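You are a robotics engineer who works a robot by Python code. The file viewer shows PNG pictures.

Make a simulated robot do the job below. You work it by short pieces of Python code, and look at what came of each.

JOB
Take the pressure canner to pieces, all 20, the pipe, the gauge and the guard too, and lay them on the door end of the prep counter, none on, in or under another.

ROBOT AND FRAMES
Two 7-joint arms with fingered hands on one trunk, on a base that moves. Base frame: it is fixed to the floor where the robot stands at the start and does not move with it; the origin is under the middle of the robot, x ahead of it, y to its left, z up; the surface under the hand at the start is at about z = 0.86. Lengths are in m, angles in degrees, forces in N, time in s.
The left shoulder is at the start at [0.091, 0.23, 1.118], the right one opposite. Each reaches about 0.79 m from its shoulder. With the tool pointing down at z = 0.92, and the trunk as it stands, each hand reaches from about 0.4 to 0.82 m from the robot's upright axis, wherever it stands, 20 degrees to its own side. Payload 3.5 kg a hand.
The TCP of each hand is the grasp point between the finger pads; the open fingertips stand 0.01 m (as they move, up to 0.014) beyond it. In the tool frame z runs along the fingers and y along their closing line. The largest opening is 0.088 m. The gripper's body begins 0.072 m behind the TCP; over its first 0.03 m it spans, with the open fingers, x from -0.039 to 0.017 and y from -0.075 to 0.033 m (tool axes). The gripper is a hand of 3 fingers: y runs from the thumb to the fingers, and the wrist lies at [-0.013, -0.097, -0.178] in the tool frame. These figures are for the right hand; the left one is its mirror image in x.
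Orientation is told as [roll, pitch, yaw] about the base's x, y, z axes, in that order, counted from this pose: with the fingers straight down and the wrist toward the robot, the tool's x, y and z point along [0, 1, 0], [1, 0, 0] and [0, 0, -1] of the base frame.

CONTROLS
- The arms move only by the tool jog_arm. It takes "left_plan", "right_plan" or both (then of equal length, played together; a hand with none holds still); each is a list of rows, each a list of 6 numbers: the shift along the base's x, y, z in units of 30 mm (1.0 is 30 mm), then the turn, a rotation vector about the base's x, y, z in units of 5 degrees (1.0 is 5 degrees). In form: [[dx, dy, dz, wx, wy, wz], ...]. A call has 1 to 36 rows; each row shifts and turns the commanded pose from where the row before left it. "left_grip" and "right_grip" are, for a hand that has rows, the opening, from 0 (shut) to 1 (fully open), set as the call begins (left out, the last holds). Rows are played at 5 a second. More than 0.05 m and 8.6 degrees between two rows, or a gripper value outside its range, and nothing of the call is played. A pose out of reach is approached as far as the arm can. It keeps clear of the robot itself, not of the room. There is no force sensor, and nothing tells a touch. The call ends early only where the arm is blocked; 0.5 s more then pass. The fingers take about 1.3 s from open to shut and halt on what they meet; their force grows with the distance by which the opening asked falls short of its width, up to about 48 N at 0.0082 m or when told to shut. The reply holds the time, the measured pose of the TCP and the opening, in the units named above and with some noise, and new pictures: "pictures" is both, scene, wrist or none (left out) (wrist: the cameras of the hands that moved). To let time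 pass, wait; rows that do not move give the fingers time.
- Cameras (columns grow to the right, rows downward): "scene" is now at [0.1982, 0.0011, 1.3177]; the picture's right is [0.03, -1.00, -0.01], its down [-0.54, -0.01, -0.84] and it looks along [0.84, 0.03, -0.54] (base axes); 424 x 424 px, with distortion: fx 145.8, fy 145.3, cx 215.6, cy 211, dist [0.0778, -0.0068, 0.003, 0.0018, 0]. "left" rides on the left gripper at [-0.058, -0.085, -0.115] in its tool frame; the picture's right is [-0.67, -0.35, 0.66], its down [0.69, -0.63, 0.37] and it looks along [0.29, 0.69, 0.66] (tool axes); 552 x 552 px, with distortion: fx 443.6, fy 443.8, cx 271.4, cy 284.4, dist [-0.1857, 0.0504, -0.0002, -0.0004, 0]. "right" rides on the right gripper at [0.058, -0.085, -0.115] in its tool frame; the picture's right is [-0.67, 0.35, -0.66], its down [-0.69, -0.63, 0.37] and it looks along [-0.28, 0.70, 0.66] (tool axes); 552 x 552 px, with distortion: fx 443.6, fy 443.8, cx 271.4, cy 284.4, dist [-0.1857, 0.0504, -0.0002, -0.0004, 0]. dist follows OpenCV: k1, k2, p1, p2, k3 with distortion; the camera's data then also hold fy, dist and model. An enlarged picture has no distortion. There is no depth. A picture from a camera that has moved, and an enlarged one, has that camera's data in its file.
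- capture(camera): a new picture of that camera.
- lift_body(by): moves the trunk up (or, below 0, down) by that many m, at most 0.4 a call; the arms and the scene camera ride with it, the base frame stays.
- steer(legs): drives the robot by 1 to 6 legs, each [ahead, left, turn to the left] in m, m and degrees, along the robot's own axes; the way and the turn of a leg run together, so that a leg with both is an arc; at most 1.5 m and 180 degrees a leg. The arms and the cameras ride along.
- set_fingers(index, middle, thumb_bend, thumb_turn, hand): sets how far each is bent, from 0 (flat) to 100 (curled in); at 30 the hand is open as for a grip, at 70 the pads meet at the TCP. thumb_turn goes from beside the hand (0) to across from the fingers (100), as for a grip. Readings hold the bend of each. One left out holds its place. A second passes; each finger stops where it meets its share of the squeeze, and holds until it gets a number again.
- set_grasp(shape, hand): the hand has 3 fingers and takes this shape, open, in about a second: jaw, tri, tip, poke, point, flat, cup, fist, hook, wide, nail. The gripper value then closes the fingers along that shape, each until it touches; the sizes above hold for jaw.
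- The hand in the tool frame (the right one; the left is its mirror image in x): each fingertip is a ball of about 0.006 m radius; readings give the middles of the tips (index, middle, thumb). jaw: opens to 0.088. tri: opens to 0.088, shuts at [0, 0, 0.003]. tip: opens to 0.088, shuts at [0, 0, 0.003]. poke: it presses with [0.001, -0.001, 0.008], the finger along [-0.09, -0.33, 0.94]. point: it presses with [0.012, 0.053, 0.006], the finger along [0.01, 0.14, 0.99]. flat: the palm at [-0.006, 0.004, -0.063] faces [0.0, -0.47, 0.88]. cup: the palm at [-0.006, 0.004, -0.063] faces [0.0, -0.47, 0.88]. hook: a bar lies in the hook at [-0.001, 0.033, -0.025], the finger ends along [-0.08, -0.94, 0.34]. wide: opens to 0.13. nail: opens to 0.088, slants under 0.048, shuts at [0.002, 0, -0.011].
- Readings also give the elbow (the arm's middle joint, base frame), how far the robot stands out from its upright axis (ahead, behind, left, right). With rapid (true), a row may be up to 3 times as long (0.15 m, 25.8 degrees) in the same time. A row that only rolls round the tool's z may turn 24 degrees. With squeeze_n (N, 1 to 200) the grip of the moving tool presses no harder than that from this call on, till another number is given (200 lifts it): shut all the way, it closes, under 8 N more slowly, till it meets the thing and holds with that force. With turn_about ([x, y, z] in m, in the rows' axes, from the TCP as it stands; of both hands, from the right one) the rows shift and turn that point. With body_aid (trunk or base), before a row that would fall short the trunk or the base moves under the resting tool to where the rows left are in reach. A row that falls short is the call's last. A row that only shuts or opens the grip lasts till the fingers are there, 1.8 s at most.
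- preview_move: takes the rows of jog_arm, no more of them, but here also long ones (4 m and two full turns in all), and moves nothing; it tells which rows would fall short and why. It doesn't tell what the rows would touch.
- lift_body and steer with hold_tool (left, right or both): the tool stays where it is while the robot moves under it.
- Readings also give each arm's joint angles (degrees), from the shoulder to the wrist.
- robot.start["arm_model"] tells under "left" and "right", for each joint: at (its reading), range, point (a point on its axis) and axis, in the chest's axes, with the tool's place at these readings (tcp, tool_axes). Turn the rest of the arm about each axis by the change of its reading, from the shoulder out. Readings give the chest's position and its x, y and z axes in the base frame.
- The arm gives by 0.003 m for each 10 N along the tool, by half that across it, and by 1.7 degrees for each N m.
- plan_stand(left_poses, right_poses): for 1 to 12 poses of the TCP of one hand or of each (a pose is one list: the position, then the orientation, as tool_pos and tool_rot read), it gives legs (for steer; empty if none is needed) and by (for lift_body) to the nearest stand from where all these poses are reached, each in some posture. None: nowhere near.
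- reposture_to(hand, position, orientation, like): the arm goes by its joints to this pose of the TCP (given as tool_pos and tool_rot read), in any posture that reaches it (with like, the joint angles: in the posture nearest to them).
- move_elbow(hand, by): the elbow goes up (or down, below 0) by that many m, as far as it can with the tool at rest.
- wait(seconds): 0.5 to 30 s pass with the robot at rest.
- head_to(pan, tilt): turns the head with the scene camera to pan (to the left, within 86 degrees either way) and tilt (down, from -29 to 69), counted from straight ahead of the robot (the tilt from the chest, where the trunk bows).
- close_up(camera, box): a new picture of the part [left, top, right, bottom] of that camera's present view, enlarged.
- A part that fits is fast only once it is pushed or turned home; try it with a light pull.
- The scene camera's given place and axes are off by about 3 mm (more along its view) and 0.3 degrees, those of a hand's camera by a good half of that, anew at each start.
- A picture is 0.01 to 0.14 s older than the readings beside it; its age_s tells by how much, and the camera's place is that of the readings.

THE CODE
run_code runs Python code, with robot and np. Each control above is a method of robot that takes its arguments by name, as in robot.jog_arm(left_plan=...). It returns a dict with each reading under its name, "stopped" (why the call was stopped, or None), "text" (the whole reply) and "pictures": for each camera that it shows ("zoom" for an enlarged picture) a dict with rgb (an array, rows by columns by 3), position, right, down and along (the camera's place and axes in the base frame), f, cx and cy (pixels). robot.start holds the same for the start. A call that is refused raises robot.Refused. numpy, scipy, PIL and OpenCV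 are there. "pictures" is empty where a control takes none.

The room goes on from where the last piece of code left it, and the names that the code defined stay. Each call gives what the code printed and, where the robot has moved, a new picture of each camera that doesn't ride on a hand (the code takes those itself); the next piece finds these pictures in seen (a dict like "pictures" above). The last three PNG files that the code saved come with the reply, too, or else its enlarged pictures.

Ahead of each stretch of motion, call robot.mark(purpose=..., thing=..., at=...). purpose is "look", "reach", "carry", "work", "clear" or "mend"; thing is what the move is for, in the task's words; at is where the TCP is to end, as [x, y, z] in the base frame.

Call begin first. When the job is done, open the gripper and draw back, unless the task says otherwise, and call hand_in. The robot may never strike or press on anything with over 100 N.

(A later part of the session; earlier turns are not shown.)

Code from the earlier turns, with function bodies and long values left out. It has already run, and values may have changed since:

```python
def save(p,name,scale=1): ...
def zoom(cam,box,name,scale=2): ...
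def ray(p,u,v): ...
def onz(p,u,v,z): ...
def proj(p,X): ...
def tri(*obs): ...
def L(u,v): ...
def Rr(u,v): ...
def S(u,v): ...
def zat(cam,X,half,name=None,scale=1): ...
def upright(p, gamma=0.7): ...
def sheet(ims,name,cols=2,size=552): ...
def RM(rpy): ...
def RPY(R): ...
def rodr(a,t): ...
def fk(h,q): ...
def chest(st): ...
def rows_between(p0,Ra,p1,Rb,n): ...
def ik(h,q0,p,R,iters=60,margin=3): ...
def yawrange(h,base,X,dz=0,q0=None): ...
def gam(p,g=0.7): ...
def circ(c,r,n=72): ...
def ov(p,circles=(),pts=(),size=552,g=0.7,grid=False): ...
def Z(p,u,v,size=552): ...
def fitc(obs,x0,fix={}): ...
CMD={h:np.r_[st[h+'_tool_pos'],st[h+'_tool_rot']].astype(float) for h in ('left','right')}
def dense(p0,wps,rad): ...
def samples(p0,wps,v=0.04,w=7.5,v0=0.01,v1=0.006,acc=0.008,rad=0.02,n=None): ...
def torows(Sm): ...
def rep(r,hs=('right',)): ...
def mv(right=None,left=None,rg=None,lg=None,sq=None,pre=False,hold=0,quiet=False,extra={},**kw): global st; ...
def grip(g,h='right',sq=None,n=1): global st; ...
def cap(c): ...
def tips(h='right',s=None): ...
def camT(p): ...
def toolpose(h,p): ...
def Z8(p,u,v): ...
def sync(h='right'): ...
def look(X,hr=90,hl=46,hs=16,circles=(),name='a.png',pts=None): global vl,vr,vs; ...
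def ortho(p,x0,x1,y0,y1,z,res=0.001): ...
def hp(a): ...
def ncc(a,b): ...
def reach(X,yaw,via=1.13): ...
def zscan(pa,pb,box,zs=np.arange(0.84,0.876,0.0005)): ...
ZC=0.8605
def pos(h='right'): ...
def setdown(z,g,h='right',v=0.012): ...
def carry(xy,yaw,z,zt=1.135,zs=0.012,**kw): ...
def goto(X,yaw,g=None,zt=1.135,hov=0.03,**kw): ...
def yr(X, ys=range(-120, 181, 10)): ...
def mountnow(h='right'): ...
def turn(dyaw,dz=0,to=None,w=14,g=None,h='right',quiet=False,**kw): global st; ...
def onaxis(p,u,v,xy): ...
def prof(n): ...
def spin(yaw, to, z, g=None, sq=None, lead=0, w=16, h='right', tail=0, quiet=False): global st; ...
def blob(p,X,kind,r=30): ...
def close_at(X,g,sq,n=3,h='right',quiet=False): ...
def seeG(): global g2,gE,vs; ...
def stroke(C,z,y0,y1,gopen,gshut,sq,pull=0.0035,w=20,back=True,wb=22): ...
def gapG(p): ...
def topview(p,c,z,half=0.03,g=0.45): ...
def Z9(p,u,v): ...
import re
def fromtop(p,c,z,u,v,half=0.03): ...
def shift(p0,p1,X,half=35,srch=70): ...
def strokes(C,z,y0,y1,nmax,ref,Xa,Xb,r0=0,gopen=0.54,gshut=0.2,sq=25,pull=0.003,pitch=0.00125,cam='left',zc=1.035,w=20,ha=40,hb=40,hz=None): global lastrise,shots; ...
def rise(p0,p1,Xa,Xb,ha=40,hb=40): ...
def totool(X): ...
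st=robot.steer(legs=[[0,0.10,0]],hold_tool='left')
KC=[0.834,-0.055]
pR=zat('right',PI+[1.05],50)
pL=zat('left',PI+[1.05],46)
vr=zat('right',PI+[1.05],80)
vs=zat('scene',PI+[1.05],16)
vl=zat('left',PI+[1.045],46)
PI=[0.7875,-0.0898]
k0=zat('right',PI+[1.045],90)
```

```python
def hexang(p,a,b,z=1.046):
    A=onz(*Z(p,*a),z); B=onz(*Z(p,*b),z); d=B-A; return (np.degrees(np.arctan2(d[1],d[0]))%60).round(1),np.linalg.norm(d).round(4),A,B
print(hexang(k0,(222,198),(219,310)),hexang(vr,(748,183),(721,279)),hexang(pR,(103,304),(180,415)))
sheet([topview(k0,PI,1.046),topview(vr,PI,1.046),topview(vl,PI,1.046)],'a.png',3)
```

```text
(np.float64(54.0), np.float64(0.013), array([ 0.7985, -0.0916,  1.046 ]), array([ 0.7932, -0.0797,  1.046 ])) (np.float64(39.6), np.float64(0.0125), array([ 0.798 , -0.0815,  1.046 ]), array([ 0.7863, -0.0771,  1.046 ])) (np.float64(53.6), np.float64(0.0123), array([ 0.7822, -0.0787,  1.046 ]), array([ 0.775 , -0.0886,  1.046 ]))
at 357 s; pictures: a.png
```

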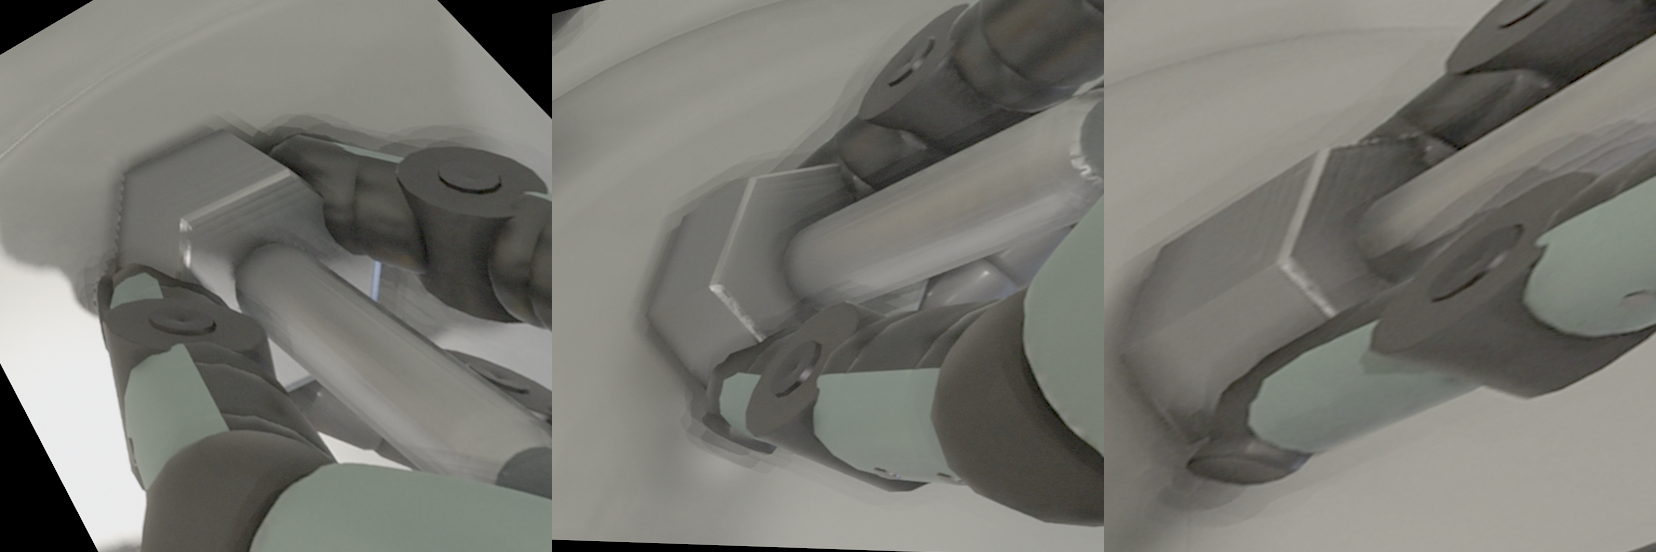

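```python
spin(85,PI,1.0468,g=0.1,sq=12,w=12)
look(PI+[1.05],hr=90,hl=46,hs=16)
```

```text
t=360.3 right [0.7858, -0.089, 1.0475] [0.0, -0.1, 85.1] err_mm [-1.7  0.8  0.7] [ 0.  -0.1  0.1] open 0.0089 stop None
   tips y [0.0125, 0.0129, -0.0131] x [0.005, -0.0087, -0.0005]
at 360 s; pictures: scene, a.png
```

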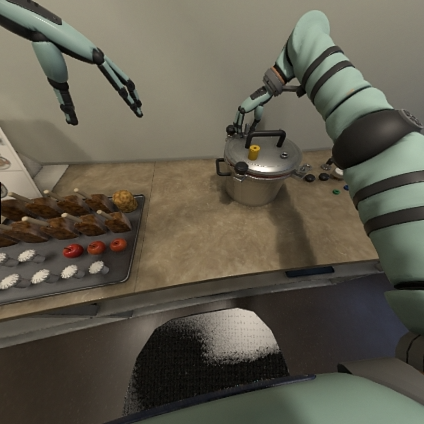

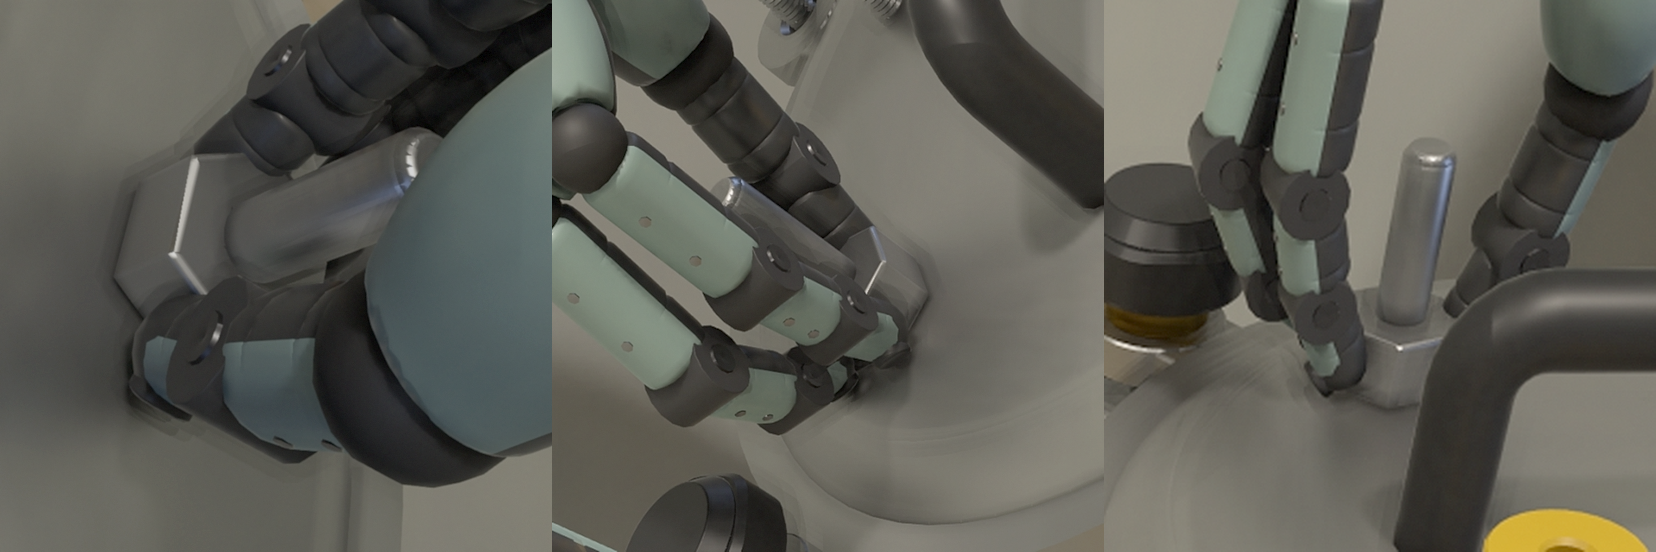

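```python
ref0=vs; Xa=onaxis(*Z(vs,1430,165),PI); Xb=onz(*Z(vs,1480,320),1.07); print(Xa,Xb)
zz=strokes(PI,1.0466,-95,85,3,ref0,Xa,Xb,pull=0.001,cam='scene',hz=16,zc=1.05,gopen=0.40,gshut=0.11,sq=12,ha=28)
```

```text
[ 0.7865 -0.0922  1.0709] [ 0.7331 -0.0834  1.07  ]
t=366.9 z=1.0466 back [-2.1  1.4 -0.4]  end [ 0.5 -0.4 -1.7] open 0.0152 tips [0.013, 0.0125, -0.011] rise (0.63, 0.96, 0.71)
t=374.2 z=1.0472 back [-0.2 -0.1 -1. ]  end [ 0.4 -0.9 -0.3] open 0.0187 tips [0.0157, 0.0126, -0.0115] rise (0.85, 0.96, 0.85)
t=381.5 z=1.0479 back [ 0.7 -0.7  1. ]  end [ 0.3 -1.1  2.2] open 0.0207 tips [0.0157, 0.0144, -0.0138] rise (1.05, 0.97, 0.89)
at 381 s; pictures: scene, a.png
```

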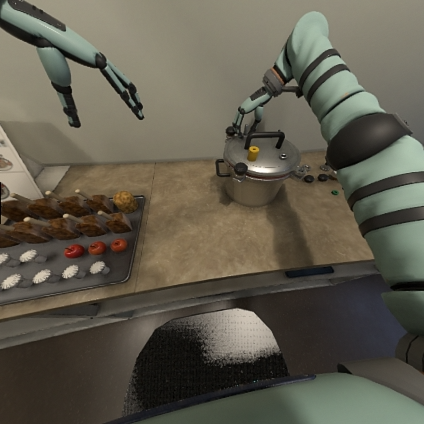

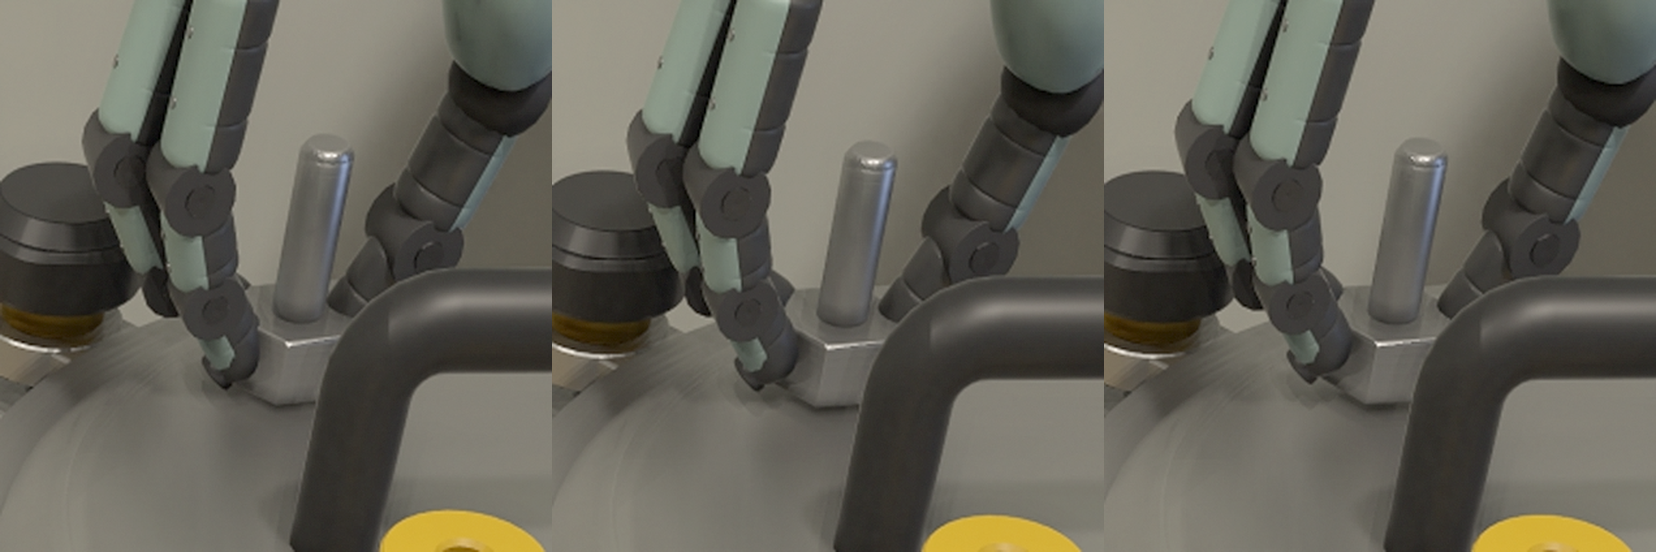

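```python
Xb=onz(*Z(ref0,1150,215),1.046)
r_=[rise(ref0,p,Xa,Xb,28,30) for p in shots]; print(r_)
zz=strokes(PI,1.0462,-95,85,3,ref0,Xa,Xb,r0=r_[-1][0],pull=0.0005,cam='scene',hz=16,zc=1.05,gopen=0.40,gshut=0.11,sq=12,ha=28,hb=30)
```

```text
[(0.67, 0.96, 0.98), (1.11, 0.96, 0.95), (1.37, 0.97, 0.96)]
t=388.6 z=1.0462 back [ 0.2 -0.6 -0.3]  end [0.8 1.1 0.6] open 0.0096 tips [0.0147, 0.0098, -0.0109] rise (1.79, 0.97, 0.95)
t=395.8 z=1.0468 back [0.9 1.  0.4]  end [-0.1 -0.2  1.3] open 0.0193 tips [0.0153, 0.0139, -0.0142] rise (2.48, 0.97, 0.97)
t=403.0 z=1.0475 back [ 0.2 -0.5  1.1]  end [-0.4 -0.1  0.3] open 0.0189 tips [0.0154, 0.0139, -0.0138] rise (2.85, 0.96, 0.97)
at 403 s; pictures: scene, a.png
```

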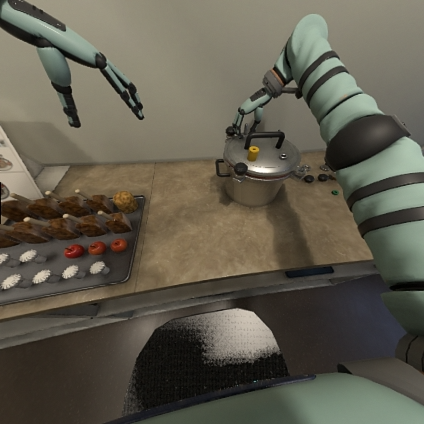

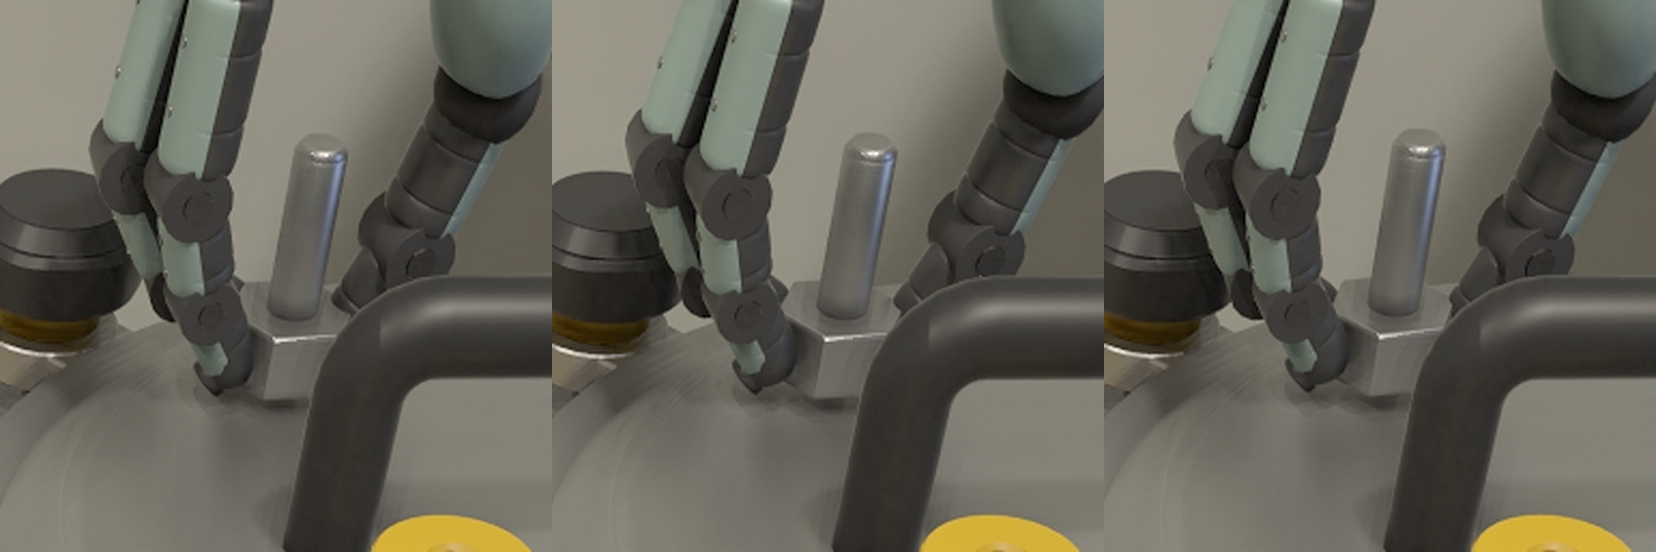

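```python
zz=strokes(PI,1.0474,-95,85,3,ref0,Xa,Xb,r0=lastrise,pull=0.0028,cam='scene',hz=16,zc=1.05,gopen=0.40,gshut=0.11,sq=9,ha=28,hb=30)
```

```text
t=411.2 z=1.0474 back [-0.2 -0.2  0.9]  end [ 0.7 -1.7 -1.6] open 0.0152 tips [0.013, 0.0127, -0.0107] rise (3.38, 0.97, 0.98)
t=418.5 z=1.0480 back [-2.3 -0.6  0.7]  end [-0.1 -1.2  1.3] open 0.0185 tips [0.0151, 0.0131, -0.0142] rise (4.65, 0.96, 0.97)
t=425.5 z=1.0487 back [0.6 1.  0.8]  end [ 0.8 -2.3  1.5] open 0.0204 tips [0.0153, 0.0152, -0.0152] rise (9.7, 0.84, 0.96)
check
at 426 s; pictures: scene, a.png
```

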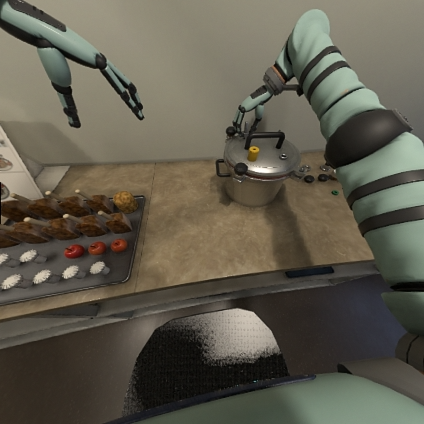

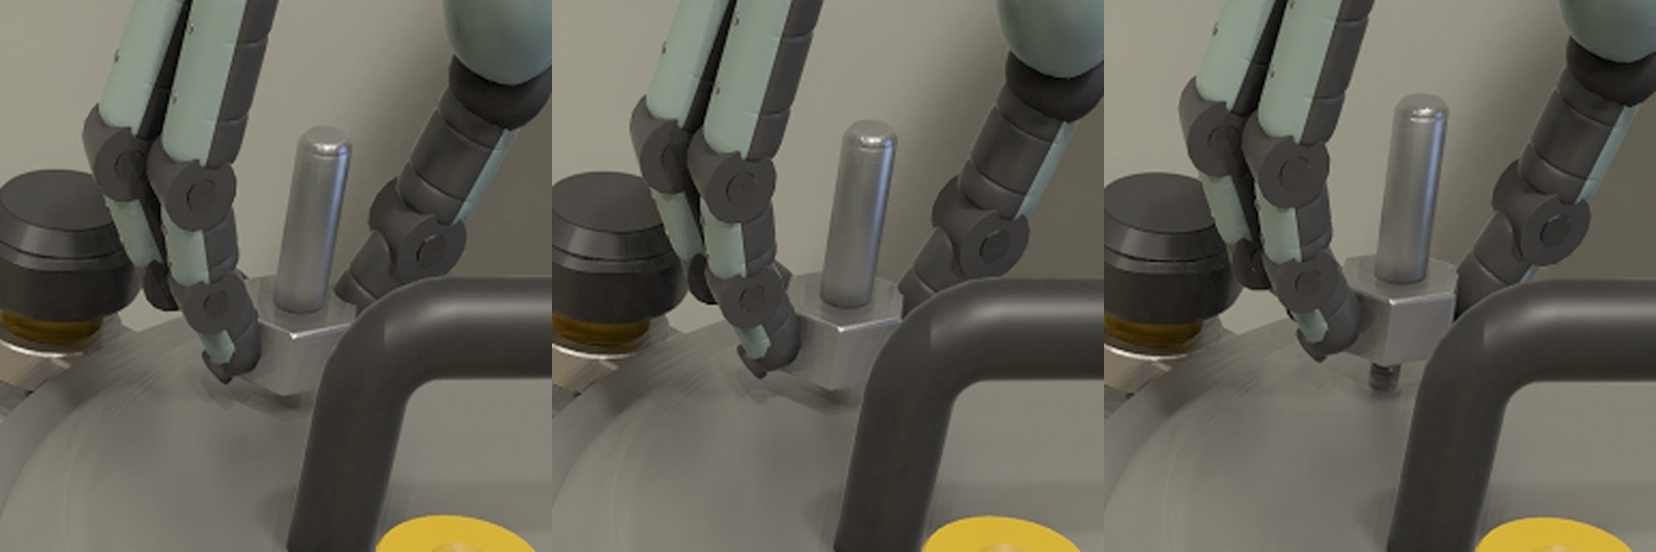

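```python
robot.mark(purpose='carry',thing='vent pipe',at=[0.645,-0.385,0.87])
c=CMD['right'].copy()
mv([[c[0],c[1],1.066,0,0,85],[c[0],c[1],1.095,0,0,55]],v=0.015,v0=0.005,rad=0.004); print(st['right_fingertips'])
look(PI+[1.08],hr=130,hl=60,hs=22)
kR2=zat('right',KC+[1.045],50)
```

```text
t=427.8 right [0.7881, -0.09, 1.095] [0.2, 0.0, 54.8] err_mm [0.4 0.5 0. ] [ 0.2  0.  -0.2] open 0.0204 stop None
[[0.0046, 0.0153, 0.0037], [-0.0096, 0.0152, 0.0026], [-0.0008, -0.0152, 0.0026]]
at 428 s; pictures: scene, a.png
```

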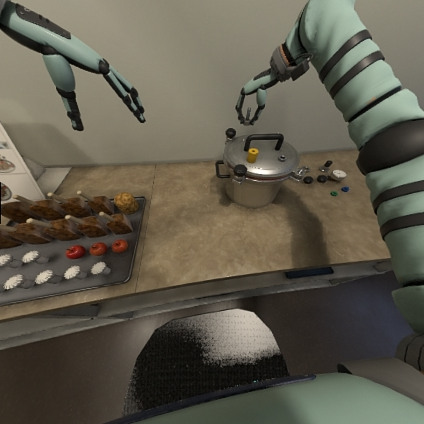

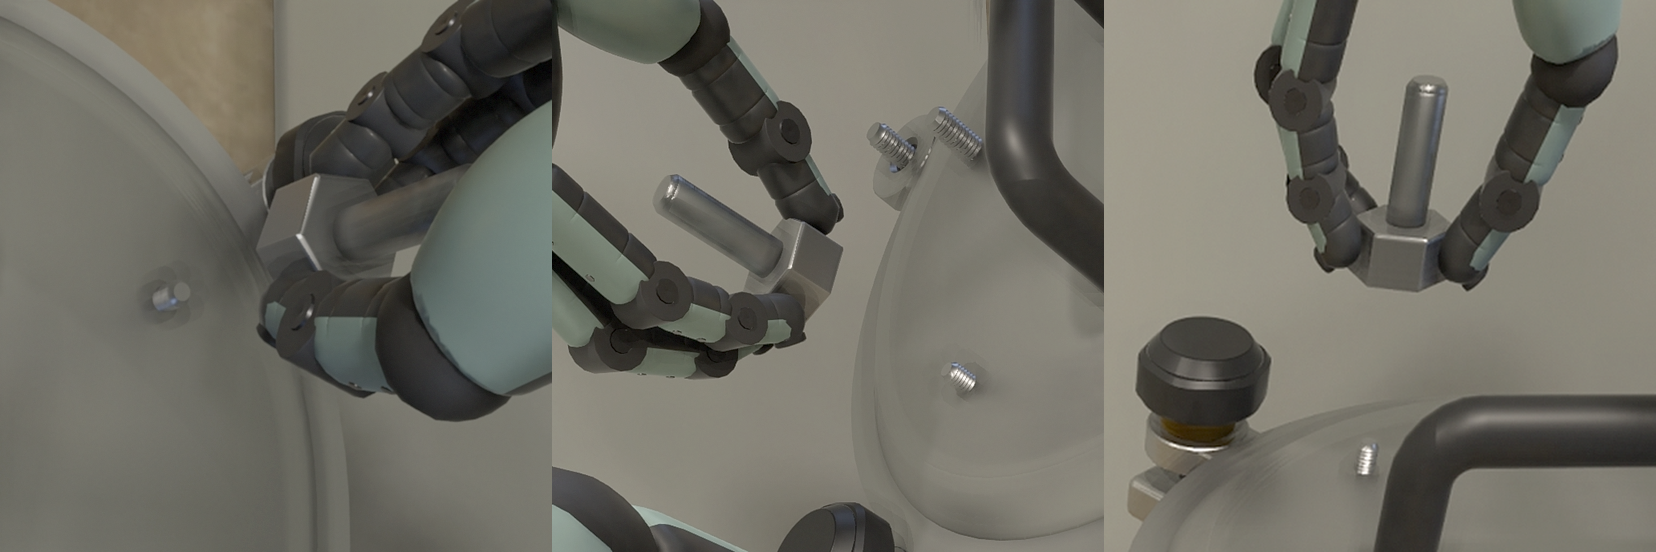

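```python
sync(); c=CMD['right'].copy()
mv([[0.785,-0.20,1.112,0,0,40],[0.72,-0.36,1.09,0,0,28],[0.648,-0.385,0.96,0,0,22],[0.648,-0.385,0.882,0,0,22]],rad=[(0.05,0.05),(0.08,0.08),(0.05,0.05)],v=0.034,v1=0.01); print(st['right_fingertips'])
assert st['right_opening']>0.013
setdown(ZC+0.0092,0.42)
v0=zat('right',[0.648,-0.385,0.875],130)
KC=[0.8345,-0.0575]
robot.mark(purpose='reach',thing='far left clamp knob',at=KC+[1.043])
sync(); c=CMD['right']
mv([[c[0],c[1],0.95,0,0,22],[c[0]+0.04,c[1]+0.01,1.115,0,0,0],[0.81,-0.10,1.11,0,0,-40],KC+[1.085,0,0,-55],KC+[1.064,0,0,-62]],rad=[0.02,(0.1,0.08),(0.05,0.03),(0.02,0.01)])
vr=zat('right',KC+[1.045],90); vs=zat('scene',KC+[1.045],16)
sheet([ov(v0),topview(vr,KC,1.0505),ov(vs)],'a.png',3)
```

```text
t=432.4 right [0.6488, -0.386, 0.8817] [-0.1, 0.4, 22.0] err_mm [ 0.8 -1.  -0.3] [-0.1  0.4  0. ] open 0.0197 stop None
[[0.0055, 0.0141, 0.0031], [-0.0095, 0.0145, 0.0034], [-0.0002, -0.0147, 0.0025]]
t=433.2 right [0.6488, -0.3851, 0.8708] [-0.1, 0.2, 22.1] err_mm [ 0.8 -0.1  0.8] [-0.1  0.2  0.1] open 0.019 stop None
t=434.8 right [0.6489, -0.3851, 0.8706] [-0.1, 0.4, 22.2] err_mm [ 0.9 -0.1  0.6] [-0.1  0.4  0.2] open 0.0367 stop None
t=439.4 right [0.8371, -0.0545, 1.0639] [-0.1, 0.0, -61.8] err_mm [ 2.6  3.  -0.1] [-0.1  0.   0.2] open 0.0365 stop None
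at 439 s; pictures: scene, a.png
```

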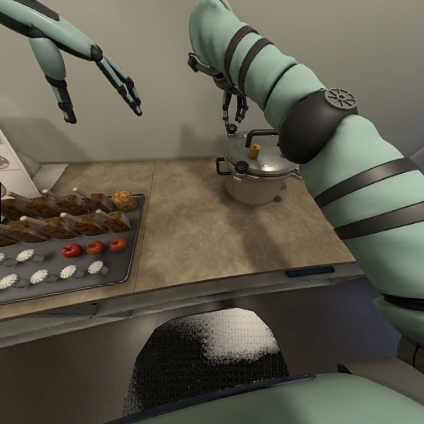

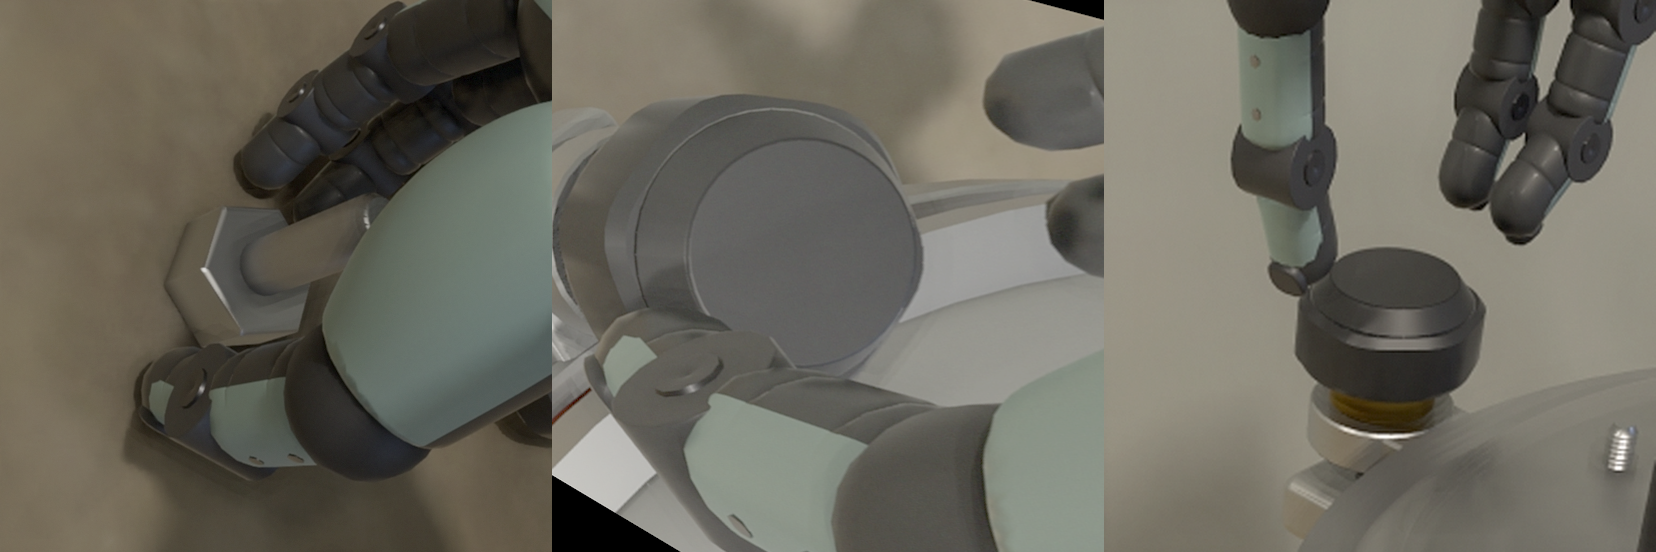

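```python
KC=[0.8365,-0.0542]
sync()
mv([KC+[1.0435,0,0,-66]],v=0.012,rg=0.54,hold=1)
robot.mark(purpose='work',thing='far left clamp knob',at=KC+[1.048])
close_at(KC+[1.0432],0.2,25); print(st['right_fingertips'])
k0=zat('right',KC+[1.04],110)
spin(52,KC,1.044,w=12)
look(KC+[1.035],hr=110,hl=46,hs=16)
sheet([ov(k0),ov(vr),ov(vl),ov(vs)],'a.png',2)
```

```text
t=440.9 right [0.8375, -0.0548, 1.044] [0.1, -0.3, -65.8] err_mm [ 1.  -0.6  0.5] [ 0.1 -0.3  0.2] open 0.0461 stop None
t=442.5 right [0.8365, -0.0544, 1.0437] [0.1, -0.4, -65.8] err_mm [ 0.  -0.2  0.5] [ 0.1 -0.4  0.2] open 0.0293 stop None
[[0.0059, 0.0221, 0.002], [-0.009, 0.0219, 0.003], [0.0011, -0.0202, 0.0022]]
t=445.2 right [0.8338, -0.0547, 1.0431] [0.1, 0.0, 52.0] err_mm [-2.7 -0.5 -0.9] [0.1 0.  0. ] open 0.0266 stop None
   tips y [0.021, 0.0219, -0.0207] x [0.0052, -0.0101, -0.0015]
at 445 s; pictures: scene, a.png
```

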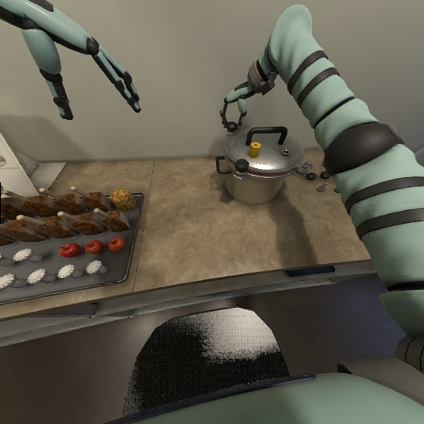

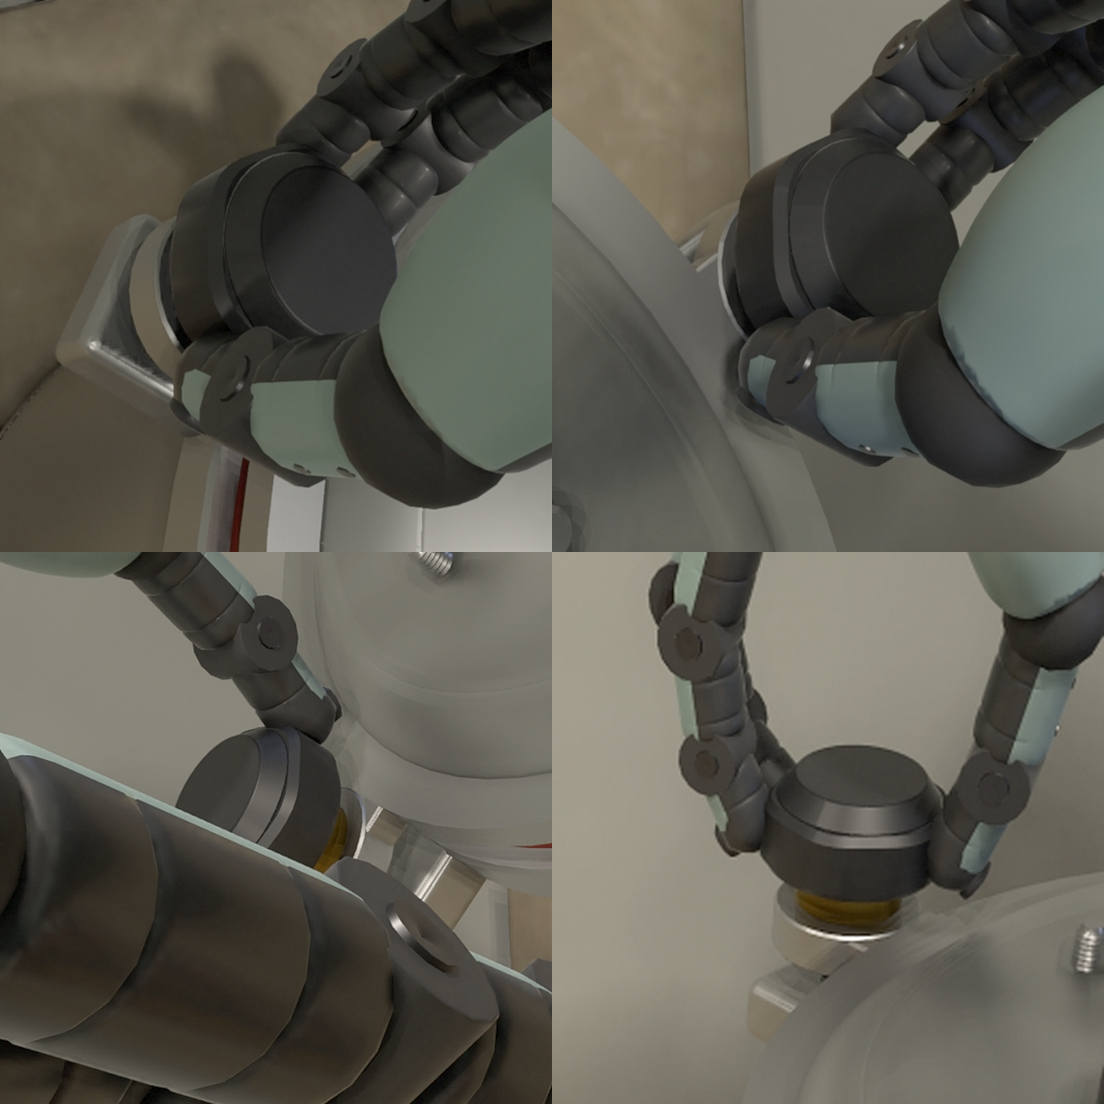

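```python
def lim(h='right'):
    out=[]
    for sg in (-1,1):
        t=robot.preview_move(**{h+'_plan':[[0,0,0,0,0,sg*(20 if sg<0 else 0.4)]]+[[0,0,0,0,0,sg*0.4]]*35})['text']
        m=re.search(r'short: row (\d+)',t); k=int(m.group(1))-1 if m else 36
        out.append(CMD[h][5]+(-(100+2*(k-1)) if sg<0 else 2*k))
    return out
print(lim())
ref0=vs; Xa=onaxis(*Z(vs,860,785),KC); Xb=onz(*Z(vs,785,1000),1.008)
lo,hi=lim(); lo+=4; hi-=4; print(lo,hi)
zz=strokes(KC,1.0436,lo,hi,5,ref0,Xa,Xb,pull=0.001,cam='scene',hz=16,hb=30)
```

```text
[np.float64(-72.0), np.float64(124.0)]
-68.0 120.0
Traceback (most recent call last):
  File "code90", line 12, in <module>
    zz=strokes(KC,1.0436,lo,hi,5,ref0,Xa,Xb,pull=0.001,cam='scene',hz=16,hb=30)
  File "code56", line 23, in strokes
    spin(y1,C,z+pull,g=gshut,sq=sq,lead=lead,w=w,quiet=True)
    ~~~~^^^^^^^^^^^^^^^^^^^^^^^^^^^^^^^^^^^^^^^^^^^^^^^^^^^^
  File "code33", line 11, in spin
    if 'would fall short' in pv: raise RuntimeError(pv)
                                 ^^^^^^^^^^^^^^^^^^^^^^
RuntimeError: right hand would fall short: row 10, 11, 12, 13 (row 10: the arm is stretched; short by 0.003 m and 8.0 degrees; no clear posture reaches the last pose from here; it does with the base 0.2 m ahead and 0.0 to the left; with body_aid the robot looks for a place from which the rows are in reach)
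right fingertips at the last pose, as now bent (base frame): [[0.813, -0.034, 1.04], [0.826, -0.026, 1.04], [0.848, -0.082, 1.041]]
at 448 s; pictures: scene
```

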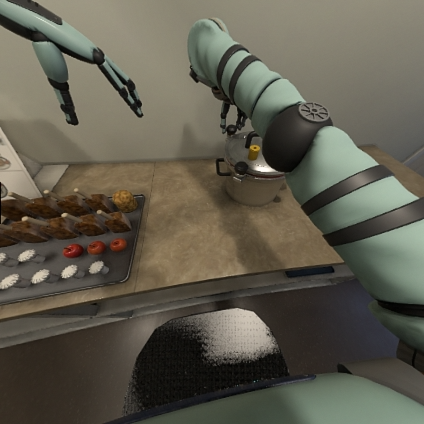

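```python
def strokes(C,z,y0,y1,nmax,ref,Xa,Xb,r0=0,gopen=0.54,gshut=0.2,sq=25,pull=0.003,pitch=0.00125,cam='left',zc=1.035,w=20,ha=40,hb=40,hz=None):
    global shots,lastrise
    shots=[]; lastrise=r0
    for i in range(nmax):
        if abs(CMD['right'][5]-y0)>1: spin(y0,C,z,g=gopen,lead=1,w=22,quiet=True)
        e=pos()-np.r_[C[:2],z]
        if np.abs(e).max()>0.004: close_at(list(C[:2])+[z],gshut,sq,quiet=True); lead=0
        else: lead=2; CMD['right'][:3]+=0.4*e
        for k in range(4):
            try: spin(y1-3*k,C,z+pull,g=gshut,sq=sq,lead=lead,w=w,quiet=True); break
            except RuntimeError as ex:
                if 'would fall short' not in str(ex) or k==3: raise
        f=pos()-np.r_[C[:2],z+pull]; CMD['right'][:2]+=0.3*f[:2]
        shots.append(zat(cam,list(C[:2])+[zc],hz or (46 if cam!='scene' else 16)))
        rr=rise(ref,shots[-1],Xa,Xb,ha,hb); dz=pitch*(y1-y0)/360
        print(f"t={st['time_s']} yaw {CMD['right'][5]:.0f} z={z:.4f} back",(e*1000).round(1),'fix' if lead==0 else '','end',(f*1000).round(1),'open',st['right_opening'],'tips',[t[1] for t in st['right_fingertips']],'rise',rr)
        z+=dz; step=rr[0]-lastrise; lastrise=rr[0]
        if step>dz*1000+1.0 or step<dz*1000-0.8 or min(rr[1:])<0.7: print('check'); break
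    sheet([ov(p) for p in shots[-3:]],'a.png',min(3,len(shots)))
    return z
zz=strokes(KC,1.0436,-68,58,6,ref0,Xa,Xb,pull=0.001,cam='scene',hz=16,hb=30)
```

```text
t=451.5 yaw 58 z=1.0436 back [-1.3 -1.1  0.9]  end [-3.  -0.2 -0.6] open 0.0257 tips [0.0195, 0.0212, -0.0223] rise (0.37, 0.98, 0.96)
t=457.7 yaw 58 z=1.0440 back [ 1.1  0.2 -1.4]  end [-1.5 -1.5 -1.7] open 0.0254 tips [0.02, 0.0221, -0.022] rise (0.83, 0.99, 0.96)
t=464.0 yaw 58 z=1.0445 back [ 0.7  0.7 -0.3]  end [-0.7 -1.7 -1.4] open 0.0266 tips [0.0195, 0.0196, -0.0224] rise (1.19, 0.99, 0.96)
t=470.5 yaw 58 z=1.0449 back [-0.5  1.9  0.1]  end [-0.9 -1.3 -0.6] open 0.026 tips [0.0207, 0.0204, -0.0223] rise (1.81, 0.98, 0.96)
t=476.6 yaw 58 z=1.0454 back [-0.4  2.3  0.8]  end [-2.3 -1.1 -0.3] open 0.0241 tips [0.02, 0.0198, -0.0217] rise (2.1, 0.98, 0.96)
t=482.7 yaw 58 z=1.0458 back [ 0.1 -0.1 -0.1]  end [-0.3 -1.  -0.7] open 0.0257 tips [0.0204, 0.0197, -0.0228] rise (2.46, 0.97, 0.96)
at 483 s; pictures: scene, a.png
```

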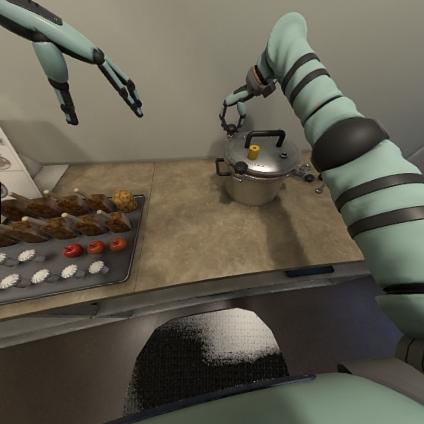

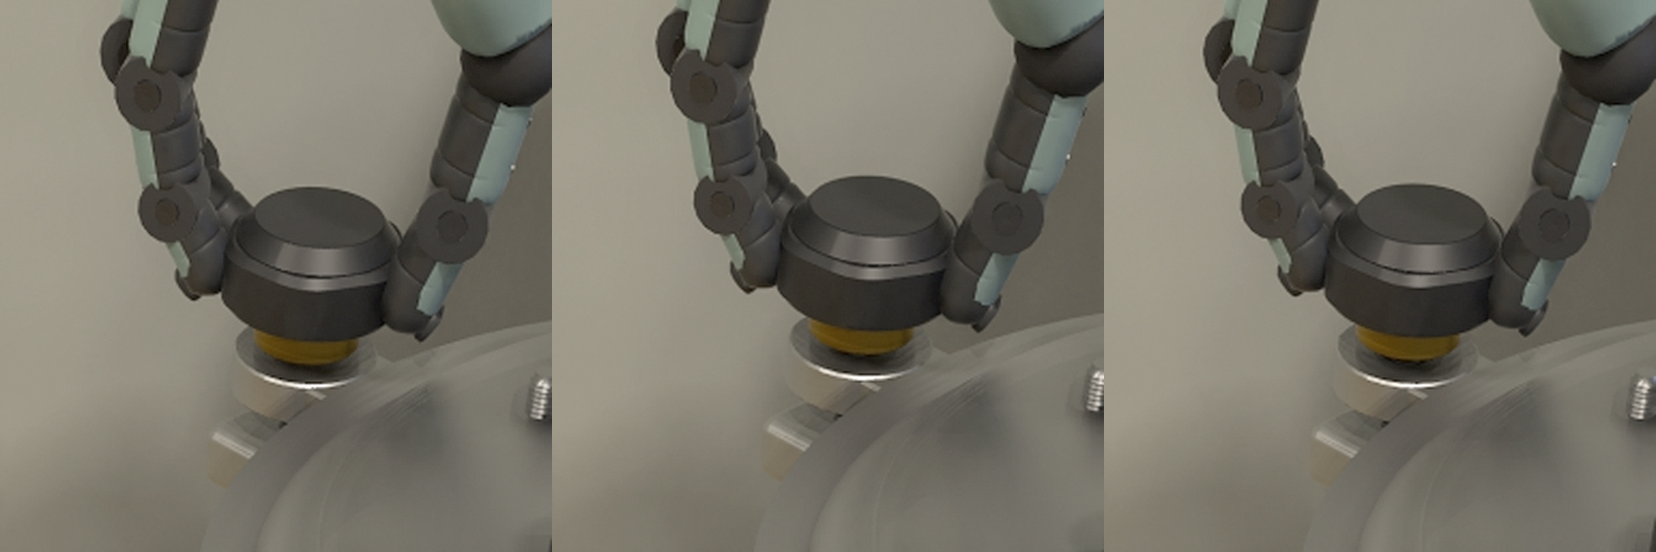

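```python
zz=strokes(KC,zz,-68,58,4,ref0,Xa,Xb,r0=lastrise,pull=0.001,cam='scene',hz=16,hb=30)
if len(shots)==4 and lastrise<5: zz=strokes(KC,zz,-68,50,1,ref0,Xa,Xb,r0=lastrise,pull=0.004,cam='scene',hz=16,hb=30)
```

```text
t=489.0 yaw 58 z=1.0462 back [2.1 0.6 0.2]  end [-2.9 -0.1 -1.8] open 0.0262 tips [0.0202, 0.0203, -0.0217] rise (3.03, 0.97, 0.96)
t=495.2 yaw 58 z=1.0467 back [1.1 1.5 0.3]  end [-1.  -1.  -2.3] open 0.0263 tips [0.0198, 0.0205, -0.0215] rise (3.37, 0.98, 0.96)
t=501.5 yaw 58 z=1.0471 back [0.1 1.5 0.5]  end [-0.5 -1.9 -2.1] open 0.0259 tips [0.0199, 0.02, -0.0221] rise (3.93, 0.99, 0.96)
t=507.7 yaw 58 z=1.0475 back [ 1.8  0.8 -0. ]  end [-2.8 -0.7 -1.6] open 0.0257 tips [0.0193, 0.0206, -0.0208] rise (4.23, 0.98, 0.96)
t=514.1 yaw 50 z=1.0480 back [0.3 0.6 0.3]  end [-1.4 -0.7 -2.8] open 0.0262 tips [0.0212, 0.0199, -0.0219] rise (7.81, 0.93, 0.97)
check
at 514 s; pictures: scene, a.png
```

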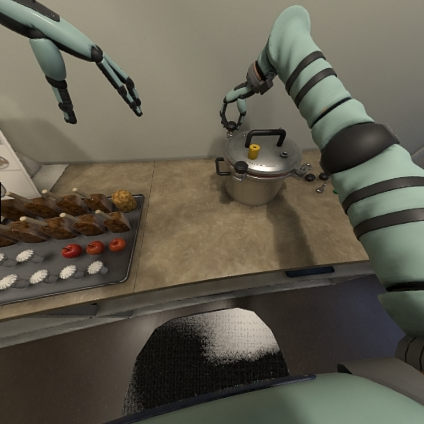

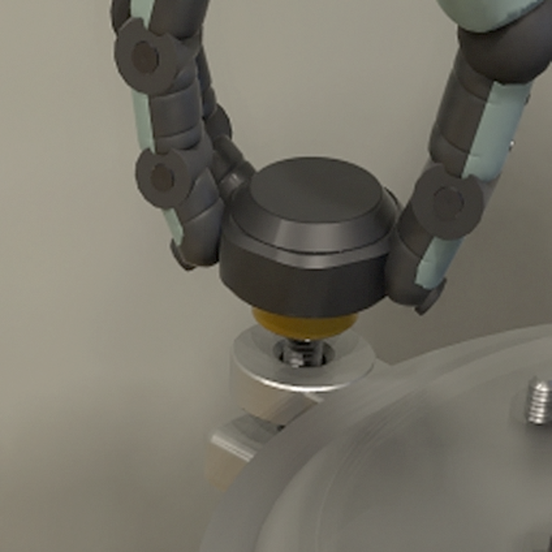

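```python
robot.mark(purpose='carry',thing='far left clamp knob',at=[0.575,-0.505,0.877])
sync(); c=CMD['right'].copy()
mv([[c[0],c[1],1.066,0,0,48],[0.80,-0.10,1.115,0,0,25],[0.70,-0.34,1.115,0,0,5],[0.575,-0.505,0.99,0,0,-10],[0.575,-0.505,ZC+0.029,0,0,-10]],rad=[0.005,(0.04,0.05),(0.1,0.1),(0.06,0.06)],v0=0.004,v1=0.01); print(st['right_fingertips'])
assert st['right_opening']>0.021
setdown(ZC+0.0163,0.52)
v0=cap('right')
GU=[0.6755,-0.0745]
robot.mark(purpose='reach',thing='guard',at=GU+[1.063])
sync(); c=CMD['right']
mv([[c[0],c[1],0.93,0,0,-10],[c[0]+0.01,c[1]+0.10,1.11,0,0,-35],GU+[1.125,0,0,-88],GU+[1.083,0,0,-95]],rad=[0.02,(0.1,0.08),(0.04,0.02)])
vr=zat('right',GU+[1.06],80); vs=zat('scene',GU+[1.055],16); vl=zat('left',GU+[1.055],50)
sheet([ov(v0),topview(vr,GU,1.0655),ov(vs),ov(vl)],'a.png',2)
```

```text
t=519.0 right [0.573, -0.5055, 0.8901] [0.3, -0.1, -9.0] err_mm [-2.  -0.5  0.6] [ 0.3 -0.1  1. ] open 0.0253 stop None
[[0.0063, 0.0212, 0.0024], [-0.0104, 0.0199, 0.003], [-0.0001, -0.0219, 0.0016]]
t=520.3 right [0.5739, -0.5066, 0.8772] [0.3, -0.1, -9.0] err_mm [-1.1 -1.6  1. ] [ 0.3 -0.1  1. ] open 0.0248 stop None
t=521.6 right [0.5739, -0.5065, 0.8774] [0.3, -0.1, -9.0] err_mm [-1.1 -1.5  1.2] [ 0.3 -0.1  1. ] open 0.045 stop None
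t=526.5 right [0.675, -0.0744, 1.0786] [0.1, 0.2, -94.2] err_mm [-0.5  0.1 -4.4] [0.1 0.2 0.8] open 0.045 stop None
at 527 s; pictures: scene, a.png
```

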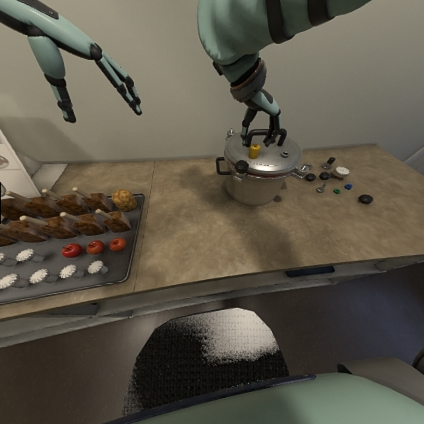

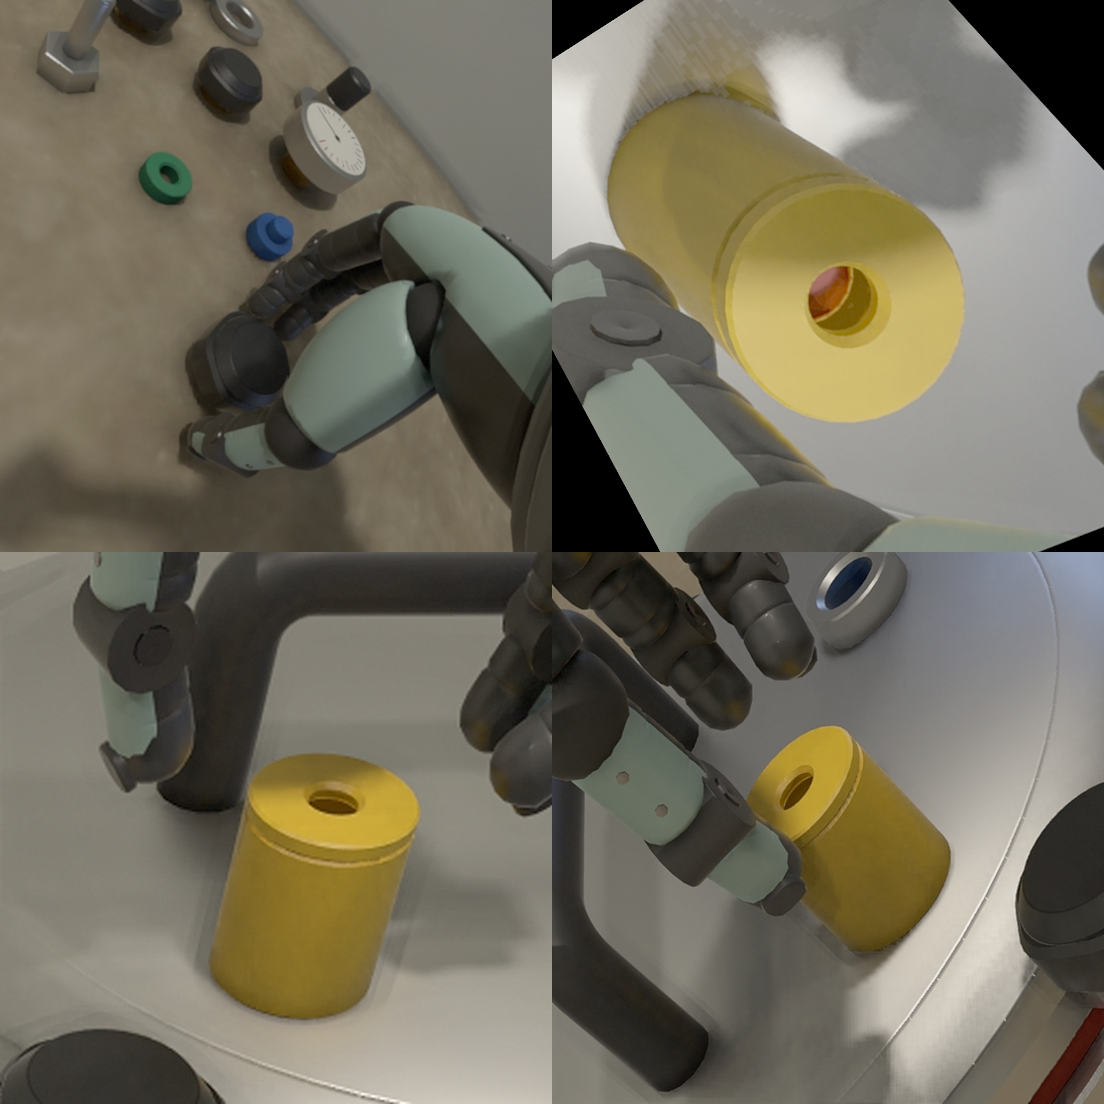

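```python
X,e=tri(fromtop(vr,GU,1.0655,847,303),Z(vl,797,788)); print(X,e)
GU=[0.6732,-0.0757]
sync(); CMD['right'][5]=-94.2
mv([GU+[1.0615,0,0,-94]],v=0.01,rg=0.42)
robot.mark(purpose='work',thing='guard',at=GU+[1.066])
close_at(GU+[1.0612],0.16,10); print(st['right_fingertips'])
g0=zat('scene',GU+[1.05],16); k0=zat('right',GU+[1.055],100)
c=CMD['right'].copy(); c[2]+=0.0025
mv([c],n=2); print(st['right_fingertips'])
look(GU+[1.05],hr=100,hl=50,hs=16)
sheet([ov(k0),ov(g0),ov(vr),ov(vs)],'a.png',2)
```

```text
[ 0.6734 -0.0755  1.067 ] [0.0001, 0.0001]
t=527.4 right [0.6728, -0.0743, 1.0632] [0.1, 0.2, -94.2] err_mm [-0.4  1.4  1.7] [ 0.1  0.2 -0.2] open 0.0315 stop None
t=529.1 right [0.6729, -0.0768, 1.0619] [0.1, 0.2, -94.2] err_mm [-0.3 -1.1  0.7] [ 0.1  0.2 -0.2] open 0.0213 stop None
[[0.0056, 0.0157, 0.0029], [-0.0097, 0.0131, 0.0033], [-0.0003, -0.018, 0.0015]]
t=529.7 right [0.6721, -0.0765, 1.0639] [0.0, 0.2, -94.2] err_mm [-1.1 -0.8  0.2] [ 0.   0.2 -0.2] open 0.0207 stop None
[[0.0056, 0.0157, 0.0029], [-0.0097, 0.0131, 0.0033], [-0.0003, -0.018, 0.0015]]
at 530 s; pictures: scene, a.png
```

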